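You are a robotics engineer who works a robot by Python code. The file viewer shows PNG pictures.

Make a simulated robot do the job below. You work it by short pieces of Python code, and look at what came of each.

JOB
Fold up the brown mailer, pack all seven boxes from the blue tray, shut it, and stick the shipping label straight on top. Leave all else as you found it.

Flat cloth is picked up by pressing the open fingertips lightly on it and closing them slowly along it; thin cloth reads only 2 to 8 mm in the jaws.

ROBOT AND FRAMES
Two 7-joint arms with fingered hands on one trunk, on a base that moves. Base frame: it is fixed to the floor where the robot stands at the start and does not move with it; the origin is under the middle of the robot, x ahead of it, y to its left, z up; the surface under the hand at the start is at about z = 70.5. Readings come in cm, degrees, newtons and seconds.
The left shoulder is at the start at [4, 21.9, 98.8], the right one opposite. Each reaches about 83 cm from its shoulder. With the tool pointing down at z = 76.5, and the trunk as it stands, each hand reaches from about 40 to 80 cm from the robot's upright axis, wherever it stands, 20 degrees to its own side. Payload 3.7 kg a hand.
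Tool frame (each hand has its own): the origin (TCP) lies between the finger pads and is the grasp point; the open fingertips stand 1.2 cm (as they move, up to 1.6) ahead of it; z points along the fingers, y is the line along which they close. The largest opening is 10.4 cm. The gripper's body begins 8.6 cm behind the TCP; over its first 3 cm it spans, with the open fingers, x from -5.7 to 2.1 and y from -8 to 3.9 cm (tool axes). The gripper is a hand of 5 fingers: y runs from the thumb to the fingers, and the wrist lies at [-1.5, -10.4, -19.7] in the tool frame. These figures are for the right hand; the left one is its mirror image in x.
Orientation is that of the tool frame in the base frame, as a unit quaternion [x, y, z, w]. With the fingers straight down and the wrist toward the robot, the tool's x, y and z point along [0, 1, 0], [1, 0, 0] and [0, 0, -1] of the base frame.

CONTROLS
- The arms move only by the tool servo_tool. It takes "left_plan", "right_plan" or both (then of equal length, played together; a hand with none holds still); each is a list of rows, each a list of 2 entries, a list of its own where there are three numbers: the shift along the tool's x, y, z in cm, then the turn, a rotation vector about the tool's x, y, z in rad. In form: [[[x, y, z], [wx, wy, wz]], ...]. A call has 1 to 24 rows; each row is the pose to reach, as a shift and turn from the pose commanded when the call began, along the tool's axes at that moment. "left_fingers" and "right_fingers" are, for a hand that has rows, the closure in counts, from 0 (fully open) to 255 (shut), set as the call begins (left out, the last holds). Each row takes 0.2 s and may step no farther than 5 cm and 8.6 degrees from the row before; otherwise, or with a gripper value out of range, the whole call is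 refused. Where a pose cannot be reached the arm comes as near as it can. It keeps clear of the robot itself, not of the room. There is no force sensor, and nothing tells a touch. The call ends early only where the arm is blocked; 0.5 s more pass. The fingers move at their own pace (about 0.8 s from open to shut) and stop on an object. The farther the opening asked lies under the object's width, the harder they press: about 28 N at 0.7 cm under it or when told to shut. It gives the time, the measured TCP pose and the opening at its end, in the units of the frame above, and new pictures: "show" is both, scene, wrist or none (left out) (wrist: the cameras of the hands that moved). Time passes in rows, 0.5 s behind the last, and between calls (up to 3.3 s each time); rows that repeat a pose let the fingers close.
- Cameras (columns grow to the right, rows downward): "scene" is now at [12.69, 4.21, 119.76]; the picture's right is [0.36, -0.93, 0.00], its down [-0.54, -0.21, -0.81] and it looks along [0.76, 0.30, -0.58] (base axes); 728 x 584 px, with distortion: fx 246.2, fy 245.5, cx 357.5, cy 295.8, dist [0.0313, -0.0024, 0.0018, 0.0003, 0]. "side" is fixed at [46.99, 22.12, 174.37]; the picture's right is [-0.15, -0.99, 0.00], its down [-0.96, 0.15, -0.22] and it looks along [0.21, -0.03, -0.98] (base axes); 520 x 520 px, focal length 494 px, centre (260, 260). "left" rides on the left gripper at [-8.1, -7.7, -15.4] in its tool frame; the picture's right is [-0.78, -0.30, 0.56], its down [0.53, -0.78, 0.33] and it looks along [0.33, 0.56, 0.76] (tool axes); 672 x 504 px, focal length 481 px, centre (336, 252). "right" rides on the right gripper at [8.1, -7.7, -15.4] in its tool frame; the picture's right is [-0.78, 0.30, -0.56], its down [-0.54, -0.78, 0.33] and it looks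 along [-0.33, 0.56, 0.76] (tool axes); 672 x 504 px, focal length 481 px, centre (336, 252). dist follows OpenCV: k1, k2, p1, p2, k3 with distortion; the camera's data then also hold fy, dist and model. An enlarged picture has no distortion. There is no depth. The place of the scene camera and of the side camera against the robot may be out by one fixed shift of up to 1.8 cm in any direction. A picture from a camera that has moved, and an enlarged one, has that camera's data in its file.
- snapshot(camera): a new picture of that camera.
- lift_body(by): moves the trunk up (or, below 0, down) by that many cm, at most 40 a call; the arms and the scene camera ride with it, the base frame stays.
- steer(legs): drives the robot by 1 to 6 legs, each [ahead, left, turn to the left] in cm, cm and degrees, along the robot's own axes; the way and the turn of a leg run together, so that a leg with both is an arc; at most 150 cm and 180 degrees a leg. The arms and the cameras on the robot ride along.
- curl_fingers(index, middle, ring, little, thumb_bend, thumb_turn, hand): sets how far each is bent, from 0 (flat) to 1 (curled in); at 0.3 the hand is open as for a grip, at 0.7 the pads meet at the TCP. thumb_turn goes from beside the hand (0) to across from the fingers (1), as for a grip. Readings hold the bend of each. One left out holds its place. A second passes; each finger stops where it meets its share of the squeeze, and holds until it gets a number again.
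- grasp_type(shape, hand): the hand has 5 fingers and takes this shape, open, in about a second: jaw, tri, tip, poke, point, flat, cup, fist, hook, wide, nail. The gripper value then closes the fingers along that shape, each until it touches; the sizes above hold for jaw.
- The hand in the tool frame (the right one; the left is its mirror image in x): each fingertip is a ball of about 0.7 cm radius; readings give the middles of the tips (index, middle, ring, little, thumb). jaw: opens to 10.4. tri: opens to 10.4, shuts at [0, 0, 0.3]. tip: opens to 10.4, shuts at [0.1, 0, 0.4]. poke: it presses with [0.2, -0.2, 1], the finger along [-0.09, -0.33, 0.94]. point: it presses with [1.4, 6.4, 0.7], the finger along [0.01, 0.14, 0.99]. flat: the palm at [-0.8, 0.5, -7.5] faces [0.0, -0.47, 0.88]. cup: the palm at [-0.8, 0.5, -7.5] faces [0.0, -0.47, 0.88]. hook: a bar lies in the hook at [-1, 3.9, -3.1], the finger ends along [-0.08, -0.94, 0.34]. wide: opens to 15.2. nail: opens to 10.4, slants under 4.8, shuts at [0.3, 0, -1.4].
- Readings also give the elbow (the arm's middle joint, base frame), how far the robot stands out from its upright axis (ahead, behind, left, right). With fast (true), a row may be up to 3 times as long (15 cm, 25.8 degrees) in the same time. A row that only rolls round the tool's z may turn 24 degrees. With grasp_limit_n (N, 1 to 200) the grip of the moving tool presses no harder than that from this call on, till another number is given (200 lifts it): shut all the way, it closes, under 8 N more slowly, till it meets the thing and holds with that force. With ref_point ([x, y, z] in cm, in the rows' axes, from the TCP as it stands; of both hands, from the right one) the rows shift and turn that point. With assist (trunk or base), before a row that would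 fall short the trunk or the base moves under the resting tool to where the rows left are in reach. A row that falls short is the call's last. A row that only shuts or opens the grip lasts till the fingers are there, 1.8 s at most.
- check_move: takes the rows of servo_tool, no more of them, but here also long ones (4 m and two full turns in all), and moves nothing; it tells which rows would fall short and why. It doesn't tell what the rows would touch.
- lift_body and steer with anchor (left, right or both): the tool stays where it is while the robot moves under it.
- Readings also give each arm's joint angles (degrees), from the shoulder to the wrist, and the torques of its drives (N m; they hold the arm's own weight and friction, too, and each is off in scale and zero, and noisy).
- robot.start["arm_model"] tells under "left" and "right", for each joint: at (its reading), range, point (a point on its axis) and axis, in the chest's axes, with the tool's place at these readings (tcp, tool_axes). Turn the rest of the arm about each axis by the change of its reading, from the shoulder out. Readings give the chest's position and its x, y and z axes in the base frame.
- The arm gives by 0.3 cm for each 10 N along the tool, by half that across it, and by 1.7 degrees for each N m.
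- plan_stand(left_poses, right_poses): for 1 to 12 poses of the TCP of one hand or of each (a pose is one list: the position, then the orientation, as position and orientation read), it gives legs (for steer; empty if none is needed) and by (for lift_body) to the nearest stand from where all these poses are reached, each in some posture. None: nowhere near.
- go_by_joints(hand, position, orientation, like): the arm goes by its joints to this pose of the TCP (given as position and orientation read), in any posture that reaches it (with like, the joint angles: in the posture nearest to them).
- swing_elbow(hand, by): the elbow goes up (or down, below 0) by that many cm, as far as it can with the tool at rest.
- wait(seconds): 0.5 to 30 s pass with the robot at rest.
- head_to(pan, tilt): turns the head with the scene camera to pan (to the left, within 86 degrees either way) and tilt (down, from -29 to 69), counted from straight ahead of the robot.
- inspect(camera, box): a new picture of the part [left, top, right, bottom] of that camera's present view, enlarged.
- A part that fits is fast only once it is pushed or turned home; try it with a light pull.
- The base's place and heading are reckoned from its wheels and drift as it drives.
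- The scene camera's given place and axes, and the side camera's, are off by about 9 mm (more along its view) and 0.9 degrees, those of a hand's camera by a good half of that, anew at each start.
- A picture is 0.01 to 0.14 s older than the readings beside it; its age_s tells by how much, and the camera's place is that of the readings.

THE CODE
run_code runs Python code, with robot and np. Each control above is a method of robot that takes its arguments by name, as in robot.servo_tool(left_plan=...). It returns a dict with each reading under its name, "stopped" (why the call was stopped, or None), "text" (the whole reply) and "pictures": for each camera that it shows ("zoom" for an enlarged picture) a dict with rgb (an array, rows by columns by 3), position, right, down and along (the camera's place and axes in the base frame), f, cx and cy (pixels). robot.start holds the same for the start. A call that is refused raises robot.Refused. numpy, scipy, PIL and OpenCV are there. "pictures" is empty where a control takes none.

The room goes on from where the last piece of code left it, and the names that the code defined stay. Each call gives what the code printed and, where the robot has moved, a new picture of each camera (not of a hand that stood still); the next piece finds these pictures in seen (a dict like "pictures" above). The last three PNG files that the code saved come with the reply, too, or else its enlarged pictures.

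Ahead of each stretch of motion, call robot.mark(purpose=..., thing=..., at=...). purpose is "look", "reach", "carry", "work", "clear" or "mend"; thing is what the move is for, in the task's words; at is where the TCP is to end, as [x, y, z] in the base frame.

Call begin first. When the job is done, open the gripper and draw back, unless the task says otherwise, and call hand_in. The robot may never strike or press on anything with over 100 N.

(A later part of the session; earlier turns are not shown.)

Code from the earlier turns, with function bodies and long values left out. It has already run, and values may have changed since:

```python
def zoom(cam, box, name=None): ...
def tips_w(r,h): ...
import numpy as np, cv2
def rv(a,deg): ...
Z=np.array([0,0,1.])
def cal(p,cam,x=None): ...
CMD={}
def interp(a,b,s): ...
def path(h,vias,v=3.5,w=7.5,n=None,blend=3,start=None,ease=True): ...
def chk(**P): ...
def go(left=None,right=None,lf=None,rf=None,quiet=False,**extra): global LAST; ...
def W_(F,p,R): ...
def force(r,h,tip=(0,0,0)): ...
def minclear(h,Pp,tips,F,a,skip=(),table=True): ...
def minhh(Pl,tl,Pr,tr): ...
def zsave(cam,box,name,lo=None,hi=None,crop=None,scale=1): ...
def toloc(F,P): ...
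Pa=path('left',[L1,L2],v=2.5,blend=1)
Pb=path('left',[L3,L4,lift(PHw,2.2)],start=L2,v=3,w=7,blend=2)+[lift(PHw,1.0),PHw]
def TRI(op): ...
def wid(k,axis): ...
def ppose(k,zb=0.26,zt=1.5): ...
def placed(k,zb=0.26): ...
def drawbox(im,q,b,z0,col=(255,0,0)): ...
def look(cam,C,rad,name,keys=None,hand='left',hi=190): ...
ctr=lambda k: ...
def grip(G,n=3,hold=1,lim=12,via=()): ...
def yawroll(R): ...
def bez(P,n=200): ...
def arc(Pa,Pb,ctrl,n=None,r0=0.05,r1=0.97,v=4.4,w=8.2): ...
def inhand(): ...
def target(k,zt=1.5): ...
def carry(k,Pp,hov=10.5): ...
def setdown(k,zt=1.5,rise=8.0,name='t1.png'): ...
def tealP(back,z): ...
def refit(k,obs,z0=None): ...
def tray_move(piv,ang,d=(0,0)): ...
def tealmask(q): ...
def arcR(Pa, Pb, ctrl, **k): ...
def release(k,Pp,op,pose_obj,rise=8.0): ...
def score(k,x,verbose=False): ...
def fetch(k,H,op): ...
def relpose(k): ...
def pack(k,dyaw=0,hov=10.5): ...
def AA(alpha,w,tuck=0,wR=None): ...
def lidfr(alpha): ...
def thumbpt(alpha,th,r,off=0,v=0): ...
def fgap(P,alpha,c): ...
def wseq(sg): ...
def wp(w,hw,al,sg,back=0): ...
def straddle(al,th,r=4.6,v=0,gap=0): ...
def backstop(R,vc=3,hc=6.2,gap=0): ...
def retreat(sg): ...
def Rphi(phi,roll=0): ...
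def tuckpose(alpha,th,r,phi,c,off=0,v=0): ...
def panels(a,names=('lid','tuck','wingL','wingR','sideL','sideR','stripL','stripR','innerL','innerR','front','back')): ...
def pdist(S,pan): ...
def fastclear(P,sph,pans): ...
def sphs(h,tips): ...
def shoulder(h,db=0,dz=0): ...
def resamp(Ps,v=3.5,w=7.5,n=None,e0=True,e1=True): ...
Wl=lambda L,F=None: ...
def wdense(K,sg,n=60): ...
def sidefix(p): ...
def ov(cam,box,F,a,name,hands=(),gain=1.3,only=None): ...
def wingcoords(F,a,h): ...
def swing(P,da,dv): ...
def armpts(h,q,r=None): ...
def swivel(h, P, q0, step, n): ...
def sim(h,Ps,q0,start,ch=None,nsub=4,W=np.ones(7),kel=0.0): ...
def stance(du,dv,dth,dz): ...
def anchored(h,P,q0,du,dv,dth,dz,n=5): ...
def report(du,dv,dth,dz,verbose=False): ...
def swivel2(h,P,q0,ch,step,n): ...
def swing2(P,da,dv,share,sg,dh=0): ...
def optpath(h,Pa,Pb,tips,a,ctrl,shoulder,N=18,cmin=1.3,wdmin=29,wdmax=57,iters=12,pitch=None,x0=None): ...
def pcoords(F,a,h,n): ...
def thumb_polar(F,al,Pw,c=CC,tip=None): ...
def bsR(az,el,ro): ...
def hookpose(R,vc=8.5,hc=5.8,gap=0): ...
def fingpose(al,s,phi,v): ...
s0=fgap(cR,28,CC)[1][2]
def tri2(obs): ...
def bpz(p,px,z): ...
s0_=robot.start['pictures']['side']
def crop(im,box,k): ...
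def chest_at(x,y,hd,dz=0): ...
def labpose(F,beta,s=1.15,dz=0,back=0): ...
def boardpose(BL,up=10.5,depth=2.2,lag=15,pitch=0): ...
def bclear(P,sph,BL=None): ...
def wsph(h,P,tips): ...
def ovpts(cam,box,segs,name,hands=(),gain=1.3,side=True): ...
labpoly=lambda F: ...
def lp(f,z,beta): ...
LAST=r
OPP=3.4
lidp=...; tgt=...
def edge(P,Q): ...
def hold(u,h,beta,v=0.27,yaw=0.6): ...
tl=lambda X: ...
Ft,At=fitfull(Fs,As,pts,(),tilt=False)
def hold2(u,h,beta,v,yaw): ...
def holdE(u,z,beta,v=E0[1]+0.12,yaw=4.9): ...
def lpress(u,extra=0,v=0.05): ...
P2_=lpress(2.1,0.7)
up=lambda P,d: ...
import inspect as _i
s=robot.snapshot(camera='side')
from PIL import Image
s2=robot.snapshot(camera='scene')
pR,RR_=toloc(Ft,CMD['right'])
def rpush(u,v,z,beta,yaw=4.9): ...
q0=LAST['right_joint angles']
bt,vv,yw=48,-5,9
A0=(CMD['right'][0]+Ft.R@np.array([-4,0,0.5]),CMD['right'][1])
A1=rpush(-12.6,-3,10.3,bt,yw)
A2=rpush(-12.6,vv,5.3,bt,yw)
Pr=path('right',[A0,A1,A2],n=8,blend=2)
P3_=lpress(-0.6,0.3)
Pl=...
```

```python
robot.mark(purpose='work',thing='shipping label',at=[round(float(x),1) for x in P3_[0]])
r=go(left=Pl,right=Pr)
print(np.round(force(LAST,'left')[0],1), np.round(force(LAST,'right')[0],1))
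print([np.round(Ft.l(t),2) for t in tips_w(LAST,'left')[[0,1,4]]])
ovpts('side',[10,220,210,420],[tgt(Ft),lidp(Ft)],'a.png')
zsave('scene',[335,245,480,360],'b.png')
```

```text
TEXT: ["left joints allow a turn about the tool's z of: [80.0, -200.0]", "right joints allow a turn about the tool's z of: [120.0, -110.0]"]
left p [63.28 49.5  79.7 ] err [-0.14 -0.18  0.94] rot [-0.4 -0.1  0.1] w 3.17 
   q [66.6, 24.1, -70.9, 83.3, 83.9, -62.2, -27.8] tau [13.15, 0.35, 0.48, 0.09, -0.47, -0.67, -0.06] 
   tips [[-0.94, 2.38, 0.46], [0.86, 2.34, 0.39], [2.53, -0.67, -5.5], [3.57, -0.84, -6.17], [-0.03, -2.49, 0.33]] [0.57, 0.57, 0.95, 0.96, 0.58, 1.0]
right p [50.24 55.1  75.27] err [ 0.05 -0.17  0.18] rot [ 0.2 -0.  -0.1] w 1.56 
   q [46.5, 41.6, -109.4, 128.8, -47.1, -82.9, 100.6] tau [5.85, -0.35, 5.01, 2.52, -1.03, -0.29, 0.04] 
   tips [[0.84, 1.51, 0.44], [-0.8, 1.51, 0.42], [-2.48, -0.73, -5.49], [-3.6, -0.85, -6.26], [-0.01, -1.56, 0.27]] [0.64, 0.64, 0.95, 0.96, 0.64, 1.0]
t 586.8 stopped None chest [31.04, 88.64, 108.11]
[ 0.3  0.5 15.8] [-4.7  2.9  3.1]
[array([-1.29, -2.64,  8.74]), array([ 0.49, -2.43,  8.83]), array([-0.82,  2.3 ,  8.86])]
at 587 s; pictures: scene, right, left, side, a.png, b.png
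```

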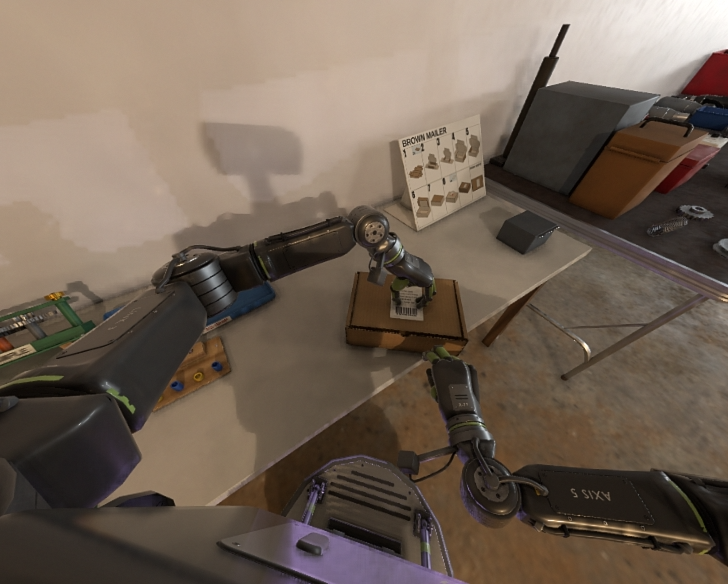

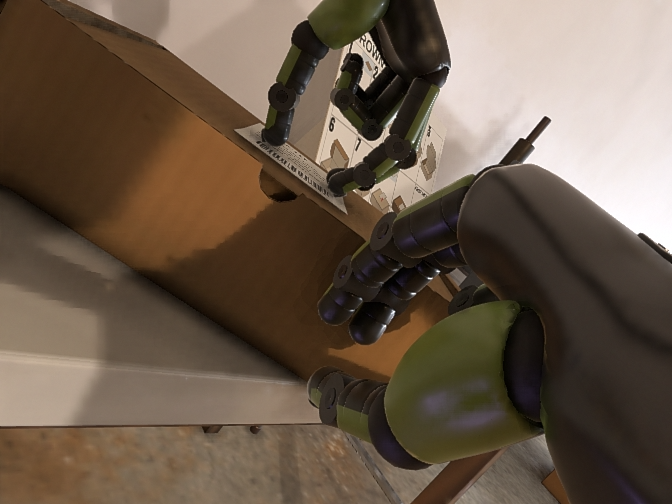

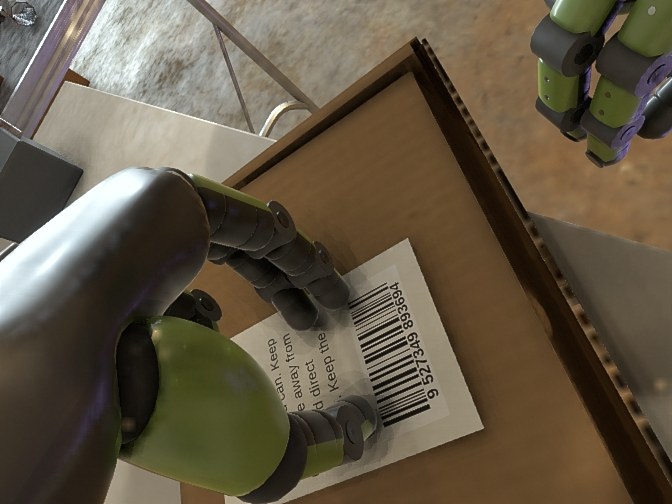

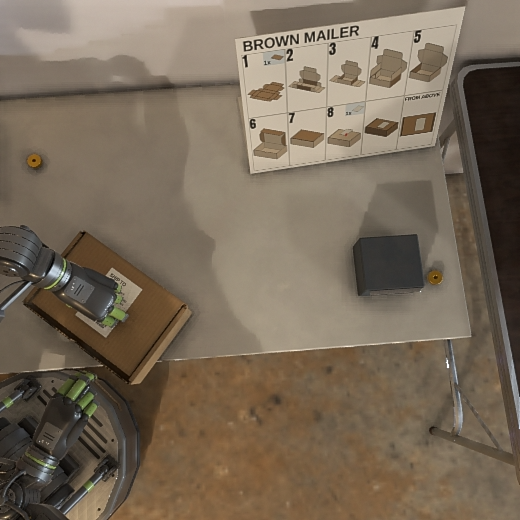

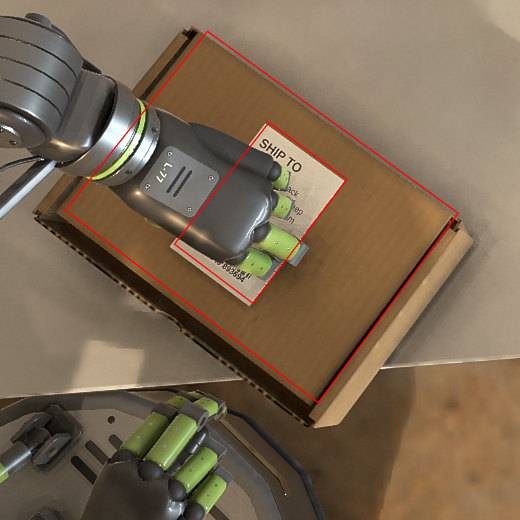

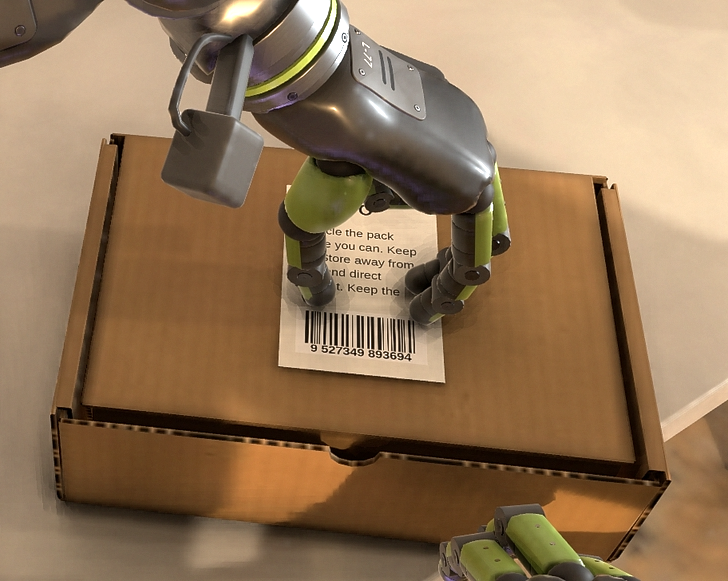

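```python
P4_=lpress(-3.4,0.15)
Pl=[up(lpress(-0.6),1.0),up(lpress(-1.3),2.0),up(lpress(-2.9),2.1),up(lpress(-3.4),1.2),up(lpress(-3.4),0.5),P4_]
print(minhh(Pl,TRI(OPP),[CMD['right']],TRI(1.6)))
robot.mark(purpose='work',thing='shipping label',at=[round(float(x),1) for x in P4_[0]])
r=go(left=Pl)
print(np.round(force(LAST,'left')[0],1))
print([np.round(Ft.l(t),2) for t in tips_w(LAST,'left')[[0,1,4]]])
ovpts('side',[10,220,210,420],[tgt(Ft),lidp(Ft)],'a.png')
zsave('scene',[335,245,480,360],'b.png')
zsave('right',[200,80,420,245],'c.png')
```

```text
(7.0, 'indexM', 'middleM', 5)
TEXT: ["left joints allow a turn about the tool's z of: [140.0, -190.0]"]
left p [61.39 51.43 79.46] err [-0.03 -0.21  0.66] rot [-0.  -0.4 -0. ] w 3.3 
   q [65.2, 26.4, -71.4, 90.6, 80.7, -62.1, -22.2] tau [15.28, -0.19, 2.67, 1.16, -0.15, 0.42, -0.05] 
   tips [[-0.84, 2.2, 0.33], [0.88, 2.14, 0.33], [2.49, -0.77, -5.7], [3.58, -0.82, -6.25], [0.02, -2.36, 0.29]] [0.59, 0.59, 0.96, 0.97, 0.57, 1.0]
t 588.5 stopped None chest [31.06, 88.66, 108.12]
[ 1.4  3.4 11.1]
[array([-3.92, -2.39,  8.62]), array([-2.21, -2.18,  8.63]), array([-3.46,  2.23,  8.68])]
at 588 s; pictures: scene, left, side, a.png, b.png, c.png
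```

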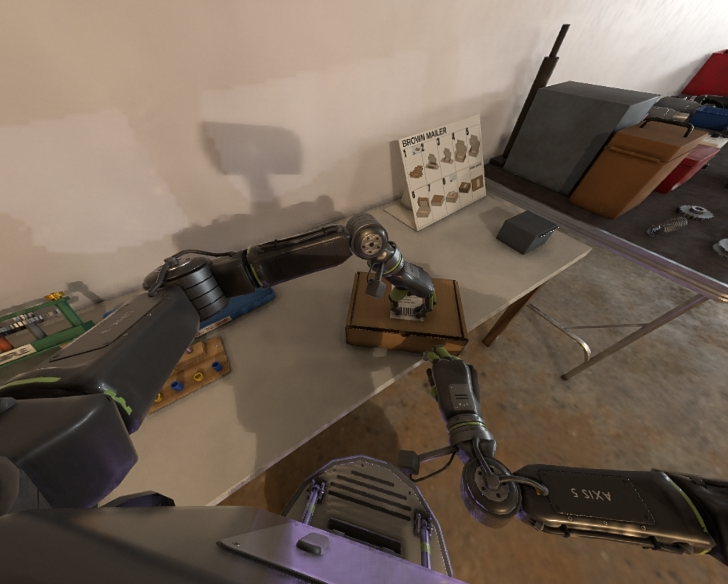

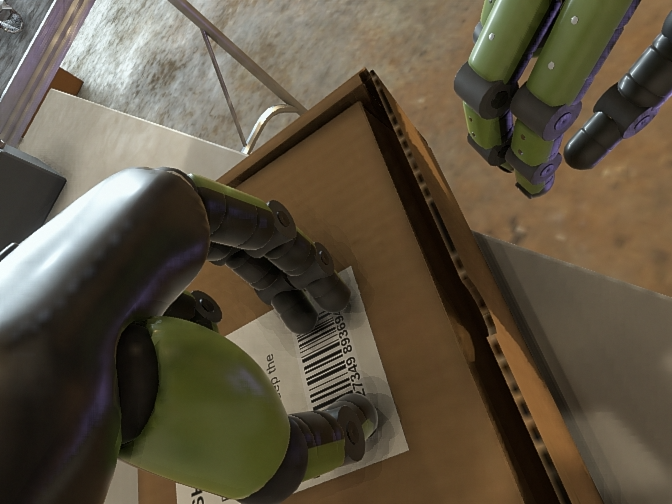

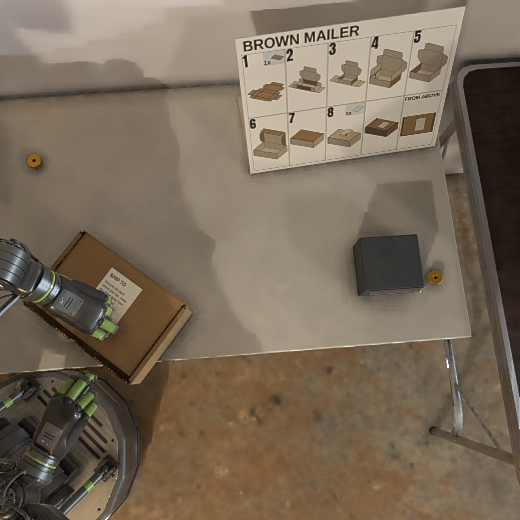

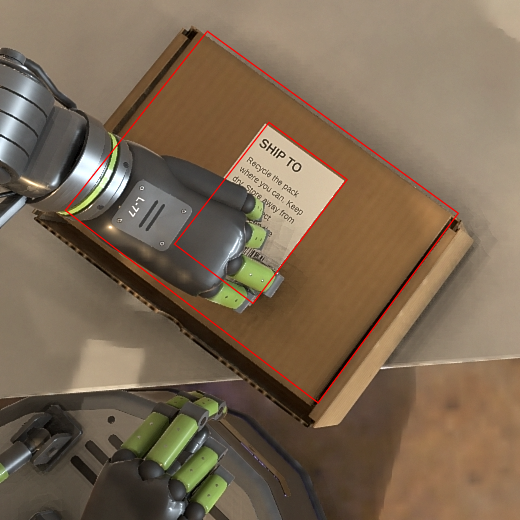

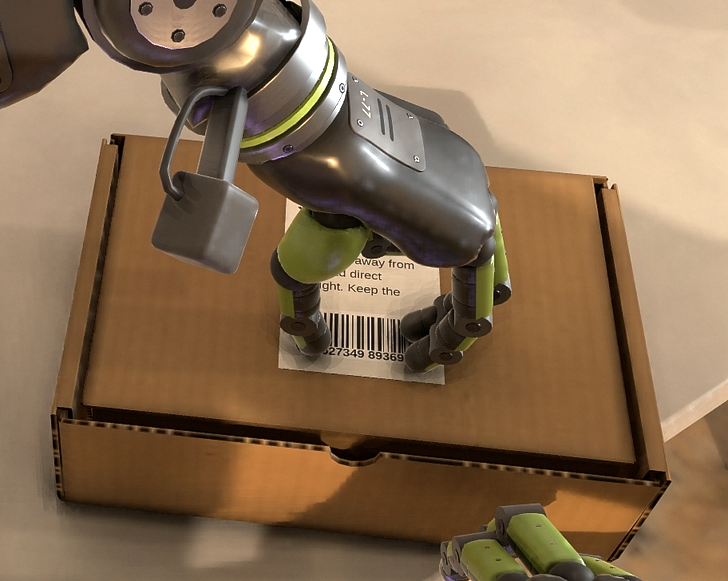

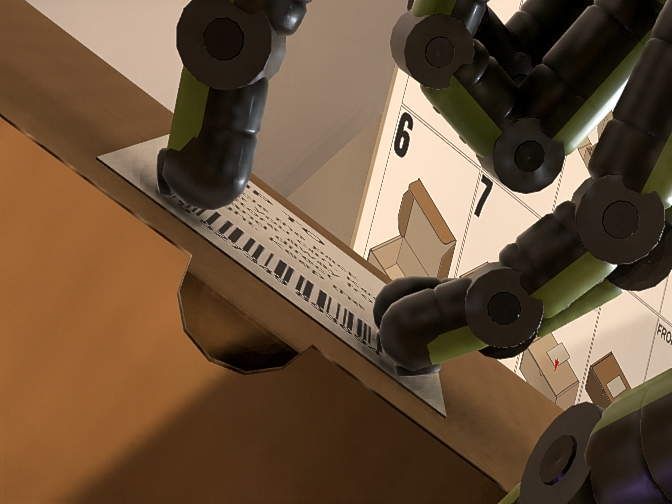

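```python
Pl=[up(P4_,1.2),up(P4_,3.0),(P4_[0]+Ft.R@np.array([0,1.0,5.2]),P4_[1]),(P4_[0]+Ft.R@np.array([0,2.0,6.5]),P4_[1])]
robot.mark(purpose='clear',thing='shipping label',at=[round(float(x),1) for x in Pl[-1][0]])
r=go(left=Pl)
ovpts('side',[10,220,210,420],[tgt(Ft),lidp(Ft)],'a.png')
zsave('scene',[365,265,450,335],'b.png')
zsave('right',[220,100,380,220],'c.png')
```

```text
TEXT: ["left joints allow a turn about the tool's z of: [140.0, -190.0]"]
left p [62.91 52.8  85.07] err [ 0.09 -0.27 -0.23] rot [ 0.1 -0.1  0.1] w 3.27 
   q [70.7, 30.0, -68.8, 94.8, 86.0, -67.1, -20.2] tau [22.35, -0.46, 8.23, 1.73, 0.2, 0.67, 0.0] 
   tips [[-0.9, 2.3, 0.39], [0.84, 2.4, 0.4], [2.49, -0.69, -5.47], [3.65, -0.78, -6.15], [-0.02, -2.5, 0.29]] [0.57, 0.57, 0.95, 0.96, 0.57, 1.0]
t 589.8 stopped None chest [31.1, 88.45, 107.97]
at 590 s; pictures: scene, left, side, a.png, b.png, c.png
```

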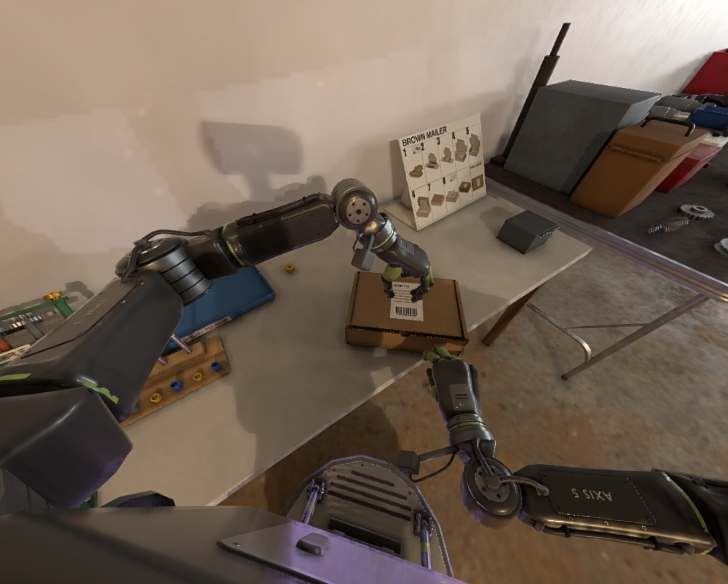

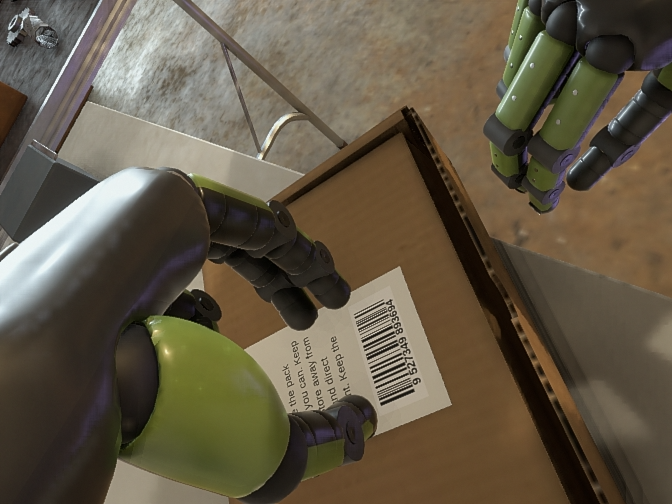

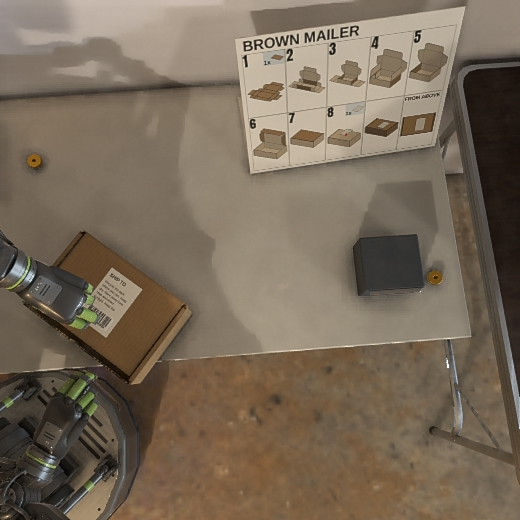

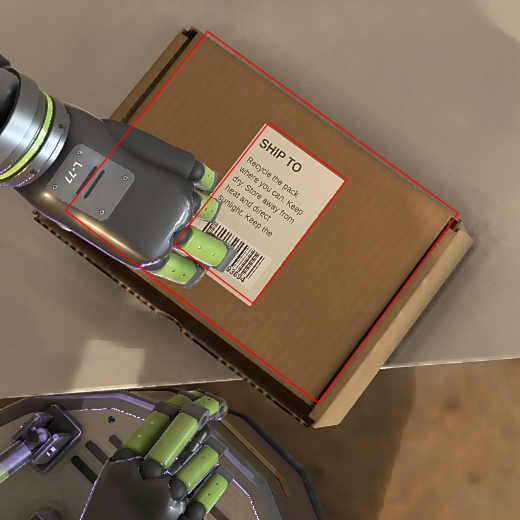

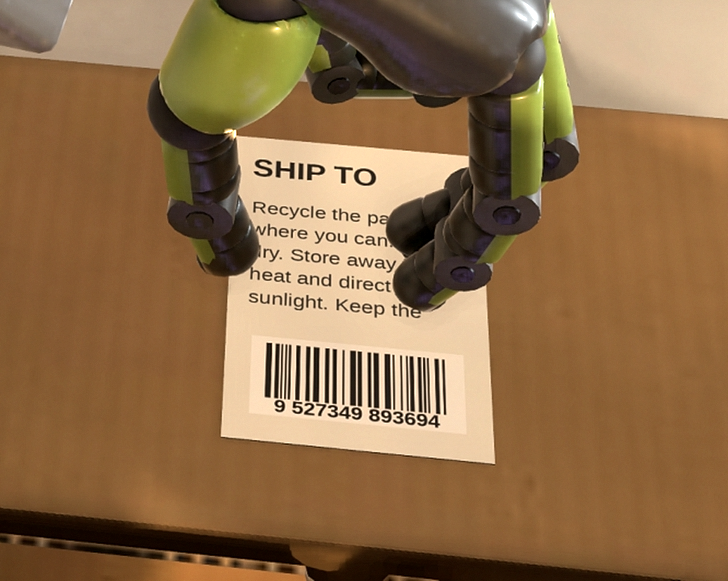

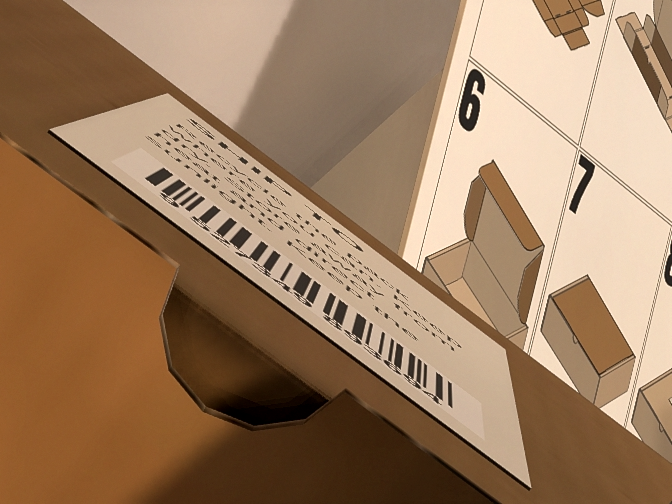

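```python
L0=CMD['left']
for d in [(-3,14,10),(-6,16,10),(-4,18,8),(0,18,10)]:
    L1=(L0[0]+Ft.R@np.array(d,float),L0[1])
    q,e=sim('left',[interp(L0,L1,0.5),L1],LAST['left_joint angles'],L0)[-1]; print(d,np.round(L1[0],1),np.round(q),np.round(e))
Pr=[rpush(u,-5+0.14*max(0,u+10.5),5.3,bt,yw) for u in [-11.6,-10.5,-9.6,-8.7,-7.6,-6.4,-5.2,-4.1,-3.3,-2.8]]
for q,e in sim('right',Pr,LAST['right_joint angles'],CMD['right'])[::3]: print(np.round(q),np.round(e))
print(minclear('right',Pr[:2],TRI(1.6),Ft,At))
```

```text
(-3, 14, 10) [70.5 65.2 95.3] [ 76.  53. -58. 107. 104. -79. -26.] [ 82.  99. 104.]
(-6, 16, 10) [69.7 68.7 95.3] [ 74.  59. -56. 114. 106. -78. -25.] [ 82. 103. 104.]
(-4, 18, 8) [72.6 68.7 93.3] [ 71.  60. -57. 110. 106. -77. -32.] [ 82. 104. 104.]
(0, 18, 10) [75.4 65.9 95.3] [ 76.  55. -57.  99. 107. -82. -35.] [ 82. 100. 104.]
[  47.   41. -109.  127.  -46.  -82.  101.] [13. 45. 90.]
[  50.   40. -107.  124.  -42.  -78.  102.] [14. 45. 91.]
[  53.   38. -104.  119.  -38.  -74.  102.] [16. 44. 92.]
[  54.   36. -103.  115.  -36.  -71.  103.] [17. 44. 92.]
{'front': (0.16, 'middleM', 1), 'lid': (1.42, 'middleM', 1), 'tuck': (1.42, 'middleM', 1)}
at 590 s; pictures: none, as the robot has not moved
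```

```python
us=[-11.7,-10.7,-9.8,-8.8,-7.7,-6.5,-5.3,-4.2,-3.4,-2.9]
Pr=[rpush(u,-5+0.14*max(0,u+10.5),max(4.9,5.3-0.2*(i+1)),max(43,48-2.5*(i+1)),yw) for i,u in enumerate(us)]
L1=(L0[0]+Ft.R@np.array([-3,12,9.]),L0[1])
Pl=path('left',[L1],n=10)
print(minclear('right',Pr[:2],TRI(1.6),Ft,At), minhh(Pl,TRI(10.4),Pr,TRI(1.6)))
robot.mark(purpose='carry',thing='brown mailer',at=[round(float(x),1) for x in Pr[-1][0]])
r=go(left=Pl,right=Pr,lf=0)
print(np.round(force(LAST,'right')[0],1))
zsave('side',[10,170,250,410],'a.png')
zsave('scene',[325,225,490,365],'b.png')
```

```text
{'front': (0.6, 'middleM', 1), 'lid': (1.78, 'middleM', 1), 'tuck': (1.78, 'middleM', 1), 'table': (2.41, 'thumb', 1)} (8.7, 'index', 'middleP', 0)
TEXT: ["left joints allow a turn about the tool's z of: [150.0, -210.0]", "right joints allow a turn about the tool's z of: [140.0, -120.0]"]
left p [69.14 63.62 94.2 ] err [ 0.07 -0.12 -0.1 ] rot [ 0.1 -0.1  0.1] w 9.63 
   q [74.7, 49.5, -58.8, 107.7, 100.6, -77.3, -23.1] tau [18.89, 1.19, 7.99, 0.66, 0.19, 0.79, 0.04] 
   tips [[-0.88, 5.75, 0.24], [0.89, 5.87, 0.39], [2.49, -0.69, -5.47], [3.65, -0.78, -6.15], [-0.04, -6.0, 0.22]] [0.32, 0.3, 0.95, 0.96, 0.33, 0.97]
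right p [57.81 49.09 74.55] err [-0.11 -0.12 -0.03] rot [ 0.2  0.2 -0. ] w 1.57 
   q [51.6, 35.8, -104.2, 112.3, -44.4, -72.1, 107.3] tau [8.89, 0.01, 6.05, 1.9, -1.05, -0.33, 0.11] 
   tips [[0.84, 1.51, 0.44], [-0.8, 1.51, 0.42], [-2.48, -0.73, -5.49], [-3.6, -0.85, -6.26], [-0.01, -1.56, 0.27]] [0.64, 0.63, 0.95, 0.96, 0.64, 1.0]
t 592.9 stopped None chest [31.29, 88.44, 108.22]
[-3.1  1.9  1.9]
at 594 s; pictures: scene, right, left, side, a.png, b.png
```

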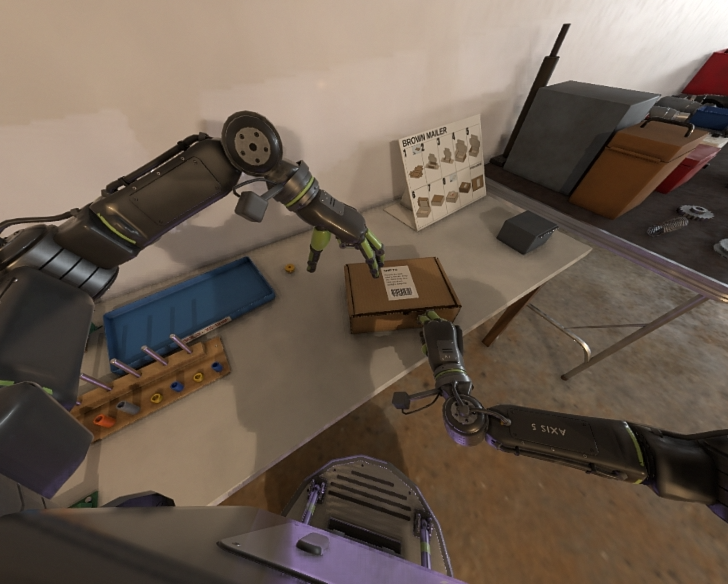

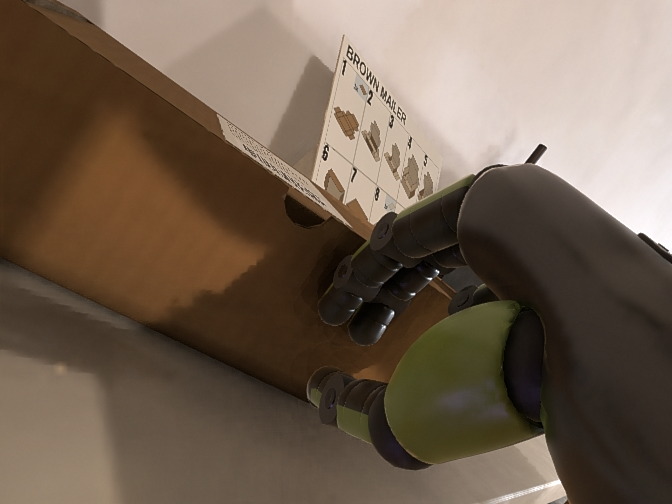

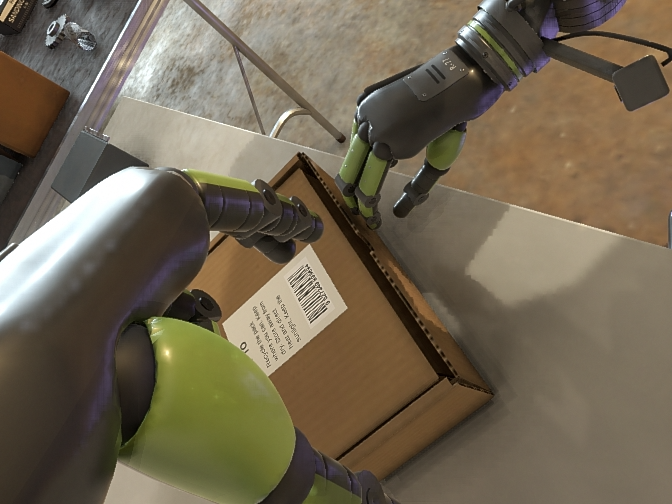

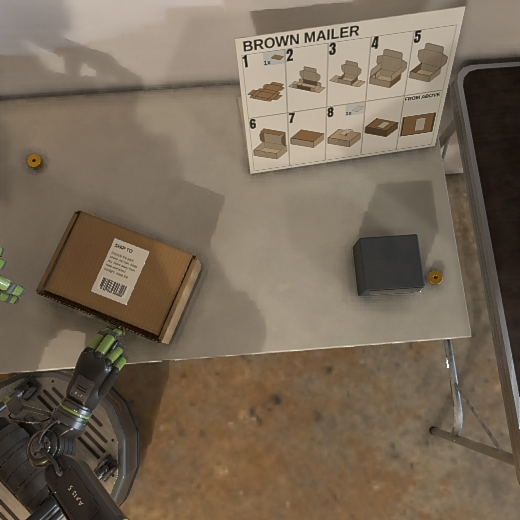

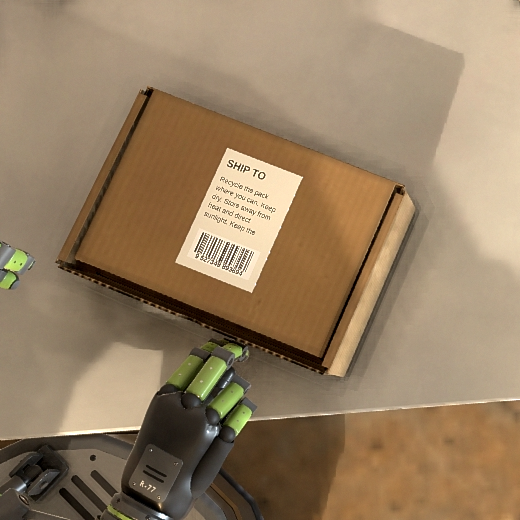

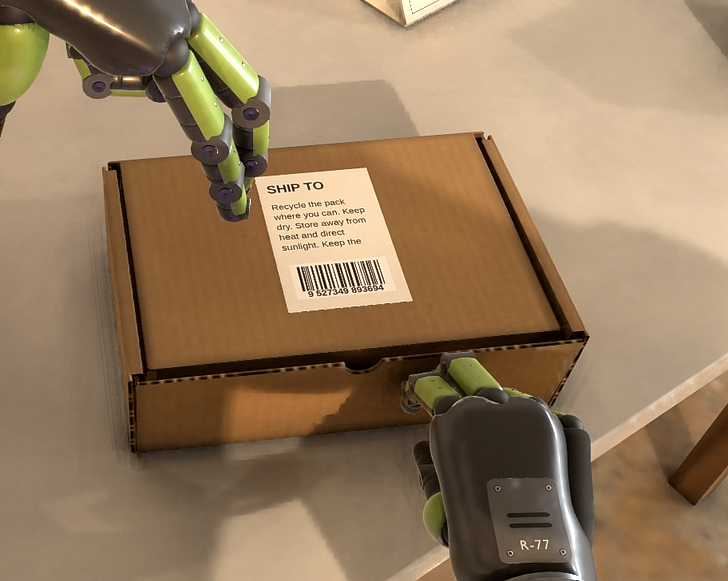

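```python
p=sidefix(cal(zoom('side',[50,195,210,355]),'side')); im=p['rgb'].astype(float)
g=im.min(axis=2); 
m=(g>0.5*(np.percentile(g[200:330,200:300],80)+np.median(g[150:200,130:180]))).astype(np.uint8)
m=cv2.morphologyEx(m,cv2.MORPH_CLOSE,np.ones((9,9),np.uint8))
n,lab,st,cen=cv2.connectedComponentsWithStats(m); k=lab[230,230]
ys,xs=np.nonzero(lab==k); print(st[k])
Pw=np.array([bpz(p,(x,y),78.5) for x,y in zip(xs[::3],ys[::3])]) if bpz.__code__.co_argcount==3 else np.array([bpz(p,x,y,78.5) for x,y in zip(xs[::3],ys[::3])])
print(cv2.minAreaRect(Pw[:,:2].astype(np.float32)))
Image.fromarray(np.clip(p['rgb']*1.2,0,255).astype(np.uint8)).resize((1040,1040),Image.BICUBIC).save('a.png')
R0=CMD['right']
B1=(R0[0]+Ft.R@np.array([-4.5,-1.0,5.5]),R0[1]); B2=(R0[0]+Ft.R@np.array([-6.5,-5,17]),R0[1])
for q,e in sim('right',[B1,B2],LAST['right_joint angles'],R0): print(np.round(q),np.round(e))
```

```text
[  133   141   191   217 23206]
((70.09819793701172, 46.1201171875), (7.7215423583984375, 11.575766563415527), 60.390384674072266)
[  53.   41. -104.  128.  -43.  -79.  100.] [14. 44. 93.]
[ 65.  54. -98. 148. -26. -81.  91.] [10. 42. 99.]
at 596 s; pictures: a.png
```

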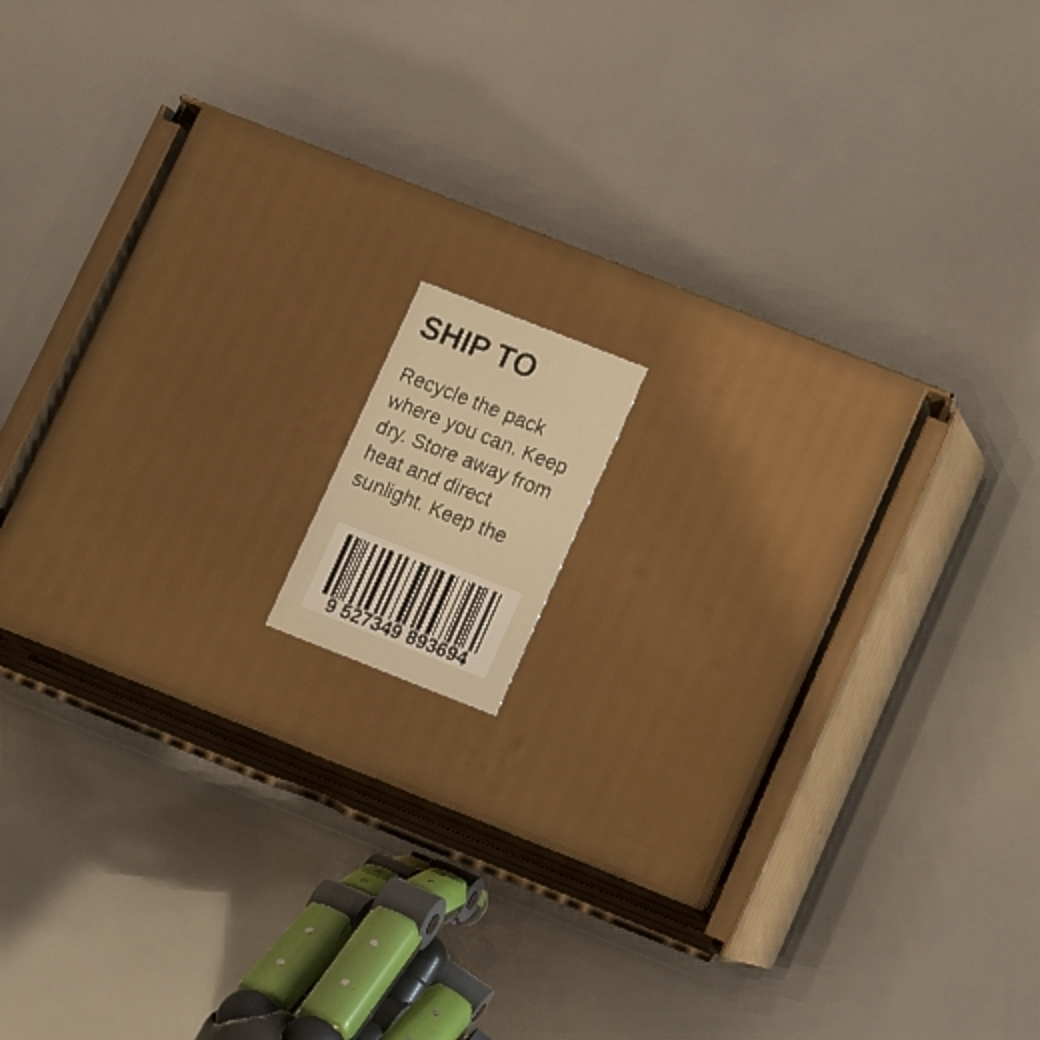

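```python
B1=(R0[0]+Ft.R@np.array([-5.5,-3.5,6.0]),R0[1]); B2=(R0[0]+Ft.R@np.array([-7,-14,11]),R0[1])
out=sim('right',[B1,B2],LAST['right_joint angles'],R0)
for q,e in out: print(np.round(q),np.round(e))
assert max(q[3] for q,e in out)<137
Bm=(R0[0]+Ft.R@np.array([-2.5,-0.6,1.5]),R0[1])
Pa=resamp([R0,Bm,B1],v=3.0,e1=False); Pb=resamp([B1,B2],v=3.0,e0=False)
robot.mark(purpose='clear',thing='brown mailer',at=[round(float(x),1) for x in B2[0]])
r=go(right=Pa,quiet=True); r=go(right=Pb,rf=0)
zsave('side',[10,170,250,410],'a.png')
s=robot.snapshot(camera='side')['pictures']['side']['rgb']
s0=s0_['rgb'] if isinstance(s0_,dict) else s0_
Image.fromarray(np.hstack([s0,s])).resize((1560,780),Image.BICUBIC).save('b.png')
zsave('scene',[40,220,330,450],'c.png')
```

```text
[  53.   47. -106.  131.  -45.  -77.  101.] [11. 44. 94.]
[  60.   74. -106.  140.  -46.  -60.  110.] [ -1.  45. 103.]
Traceback (most recent call last):
  File "code375", line 4, in <module>
    assert max(q[3] for q,e in out)<137
           ^^^^^^^^^^^^^^^^^^^^^^^^^^^^
AssertionError
at 596 s; pictures: none, as the robot has not moved
```

```python
B1=(R0[0]+Ft.R@np.array([-4.8,-2.0,4.5]),R0[1]); B2=(R0[0]+Ft.R@np.array([-6.5,-9,7.5]),R0[1])
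out=sim('right',[B1,B2],LAST['right_joint angles'],R0)
for q,e in out: print(np.round(q),np.round(e))
assert max(q[3] for q,e in out)<137.5
Bm=(R0[0]+Ft.R@np.array([-2.5,-0.6,1.5]),R0[1])
Pa=resamp([R0,Bm,B1],v=3.0,e1=False); Pb=resamp([B1,B2],v=2.6,e0=False)
robot.mark(purpose='clear',thing='brown mailer',at=[round(float(x),1) for x in B2[0]])
r=go(right=Pa,quiet=True); r=go(right=Pb,rf=0)
zsave('side',[10,170,250,410],'a.png')
s=robot.snapshot(camera='side')['pictures']['side']['rgb']
s0=s0_['rgb'] if isinstance(s0_,dict) else s0_
Image.fromarray(np.hstack([s0,s])).resize((1560,780),Image.BICUBIC).save('b.png')
zsave('scene',[40,220,330,450],'c.png')
```

```text
[  52.   43. -105.  127.  -45.  -78.  102.] [13. 44. 93.]
[  56.   60. -107.  136.  -47.  -70.  106.] [ 5. 44. 98.]
TEXT: ["right joints allow a turn about the tool's z of: [120.0, -110.0]"]
TEXT: ["right joints allow a turn about the tool's z of: [120.0, -90.0]"]
right p [46.89 47.08 82.26] err [-0.09 -0.24  0.18] rot [0.2 0.1 0.2] w 9.83 
   q [56.1, 60.7, -106.9, 136.1, -46.6, -69.4, 106.1] tau [6.74, 2.84, 5.34, 1.98, -0.99, -0.26, 0.16] 
   tips [[0.82, 5.74, 0.34], [-0.88, 5.85, 0.43], [-2.48, -0.73, -5.49], [-3.6, -0.85, -6.26], [-0.01, -5.99, 0.17]] [0.31, 0.3, 0.95, 0.96, 0.33, 0.97]
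t 598.0 stopped None chest [31.29, 88.46, 108.2]
at 600 s; pictures: scene, right, side, a.png, b.png, c.png
```

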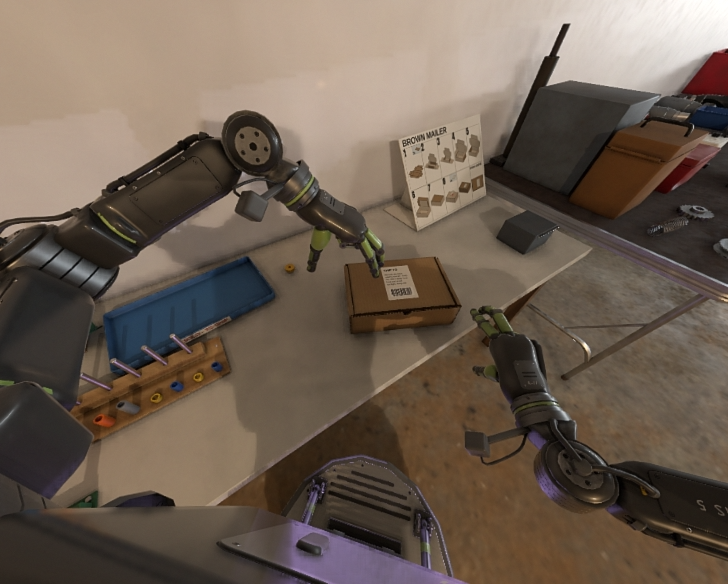

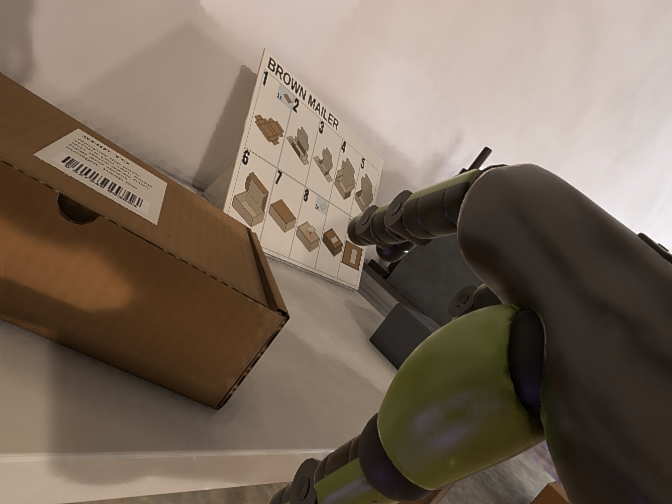

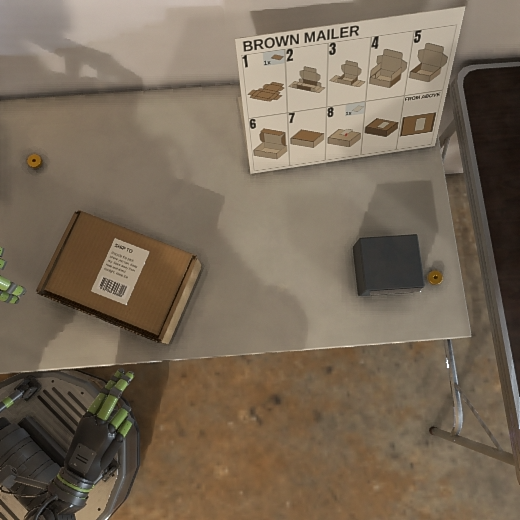

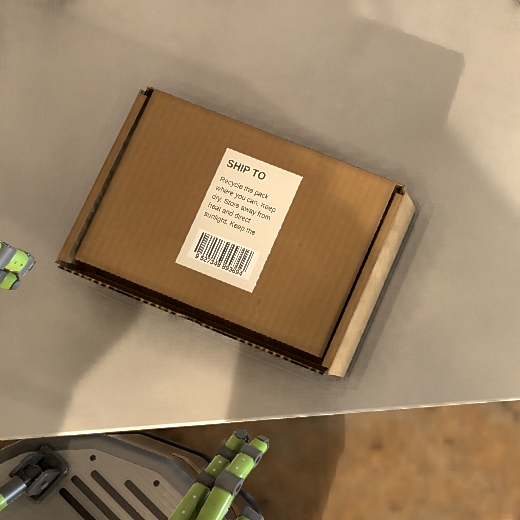

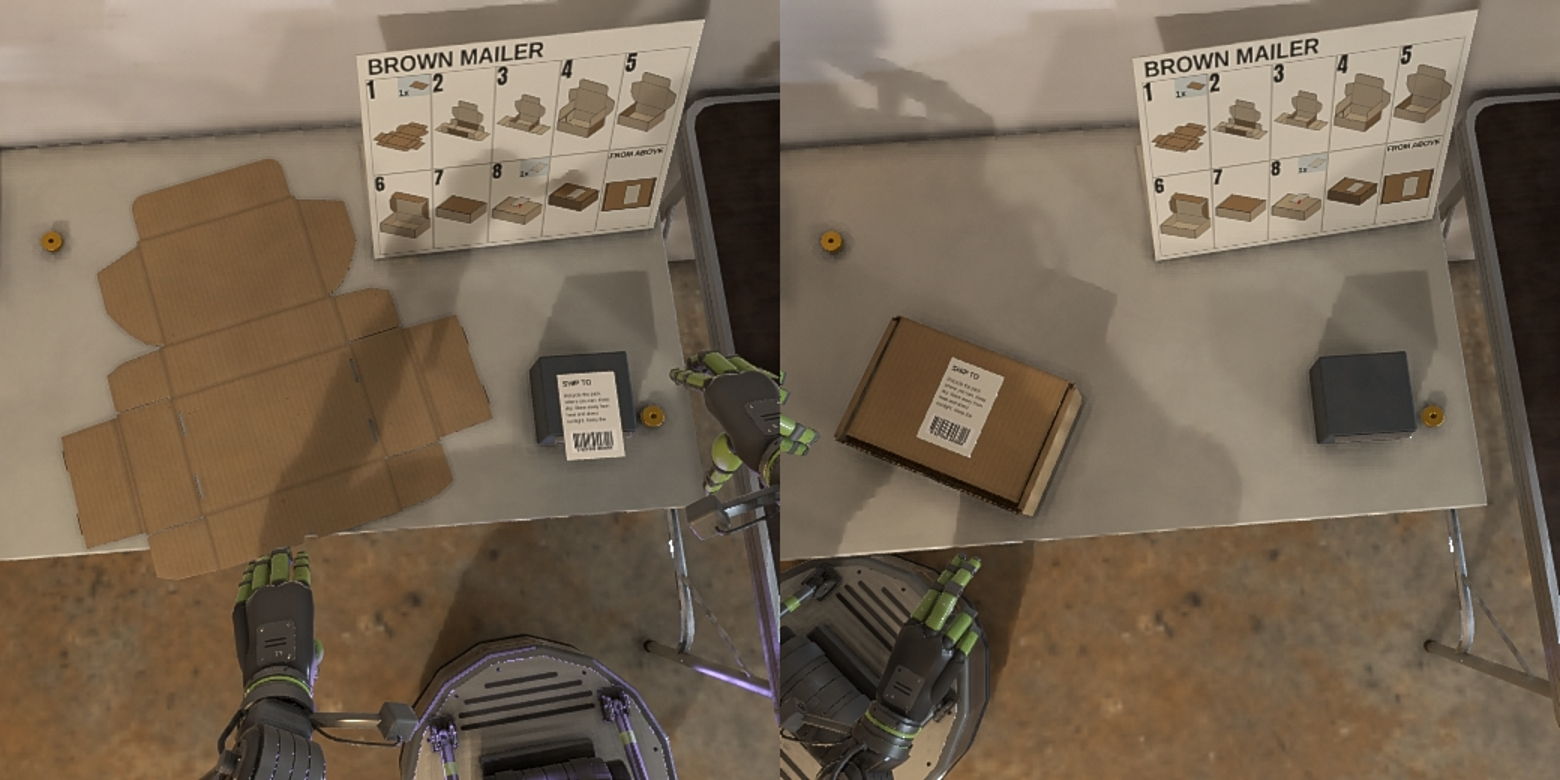

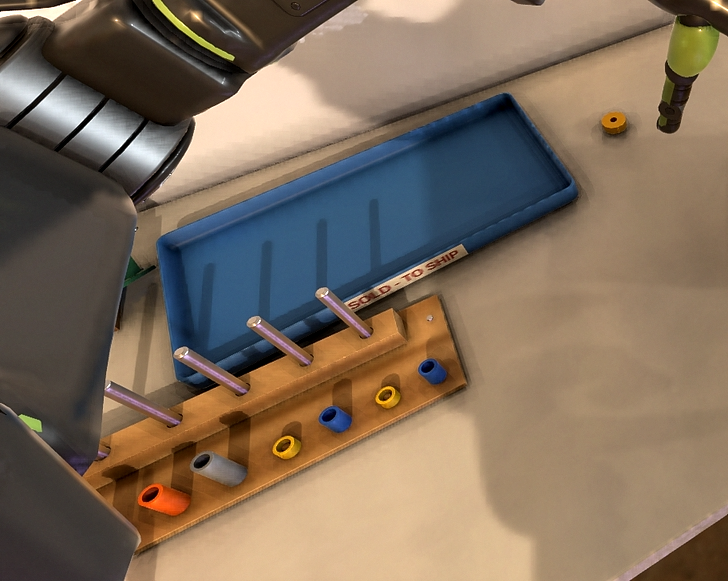

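Request:
hand_in()

```text
Handed in.
```

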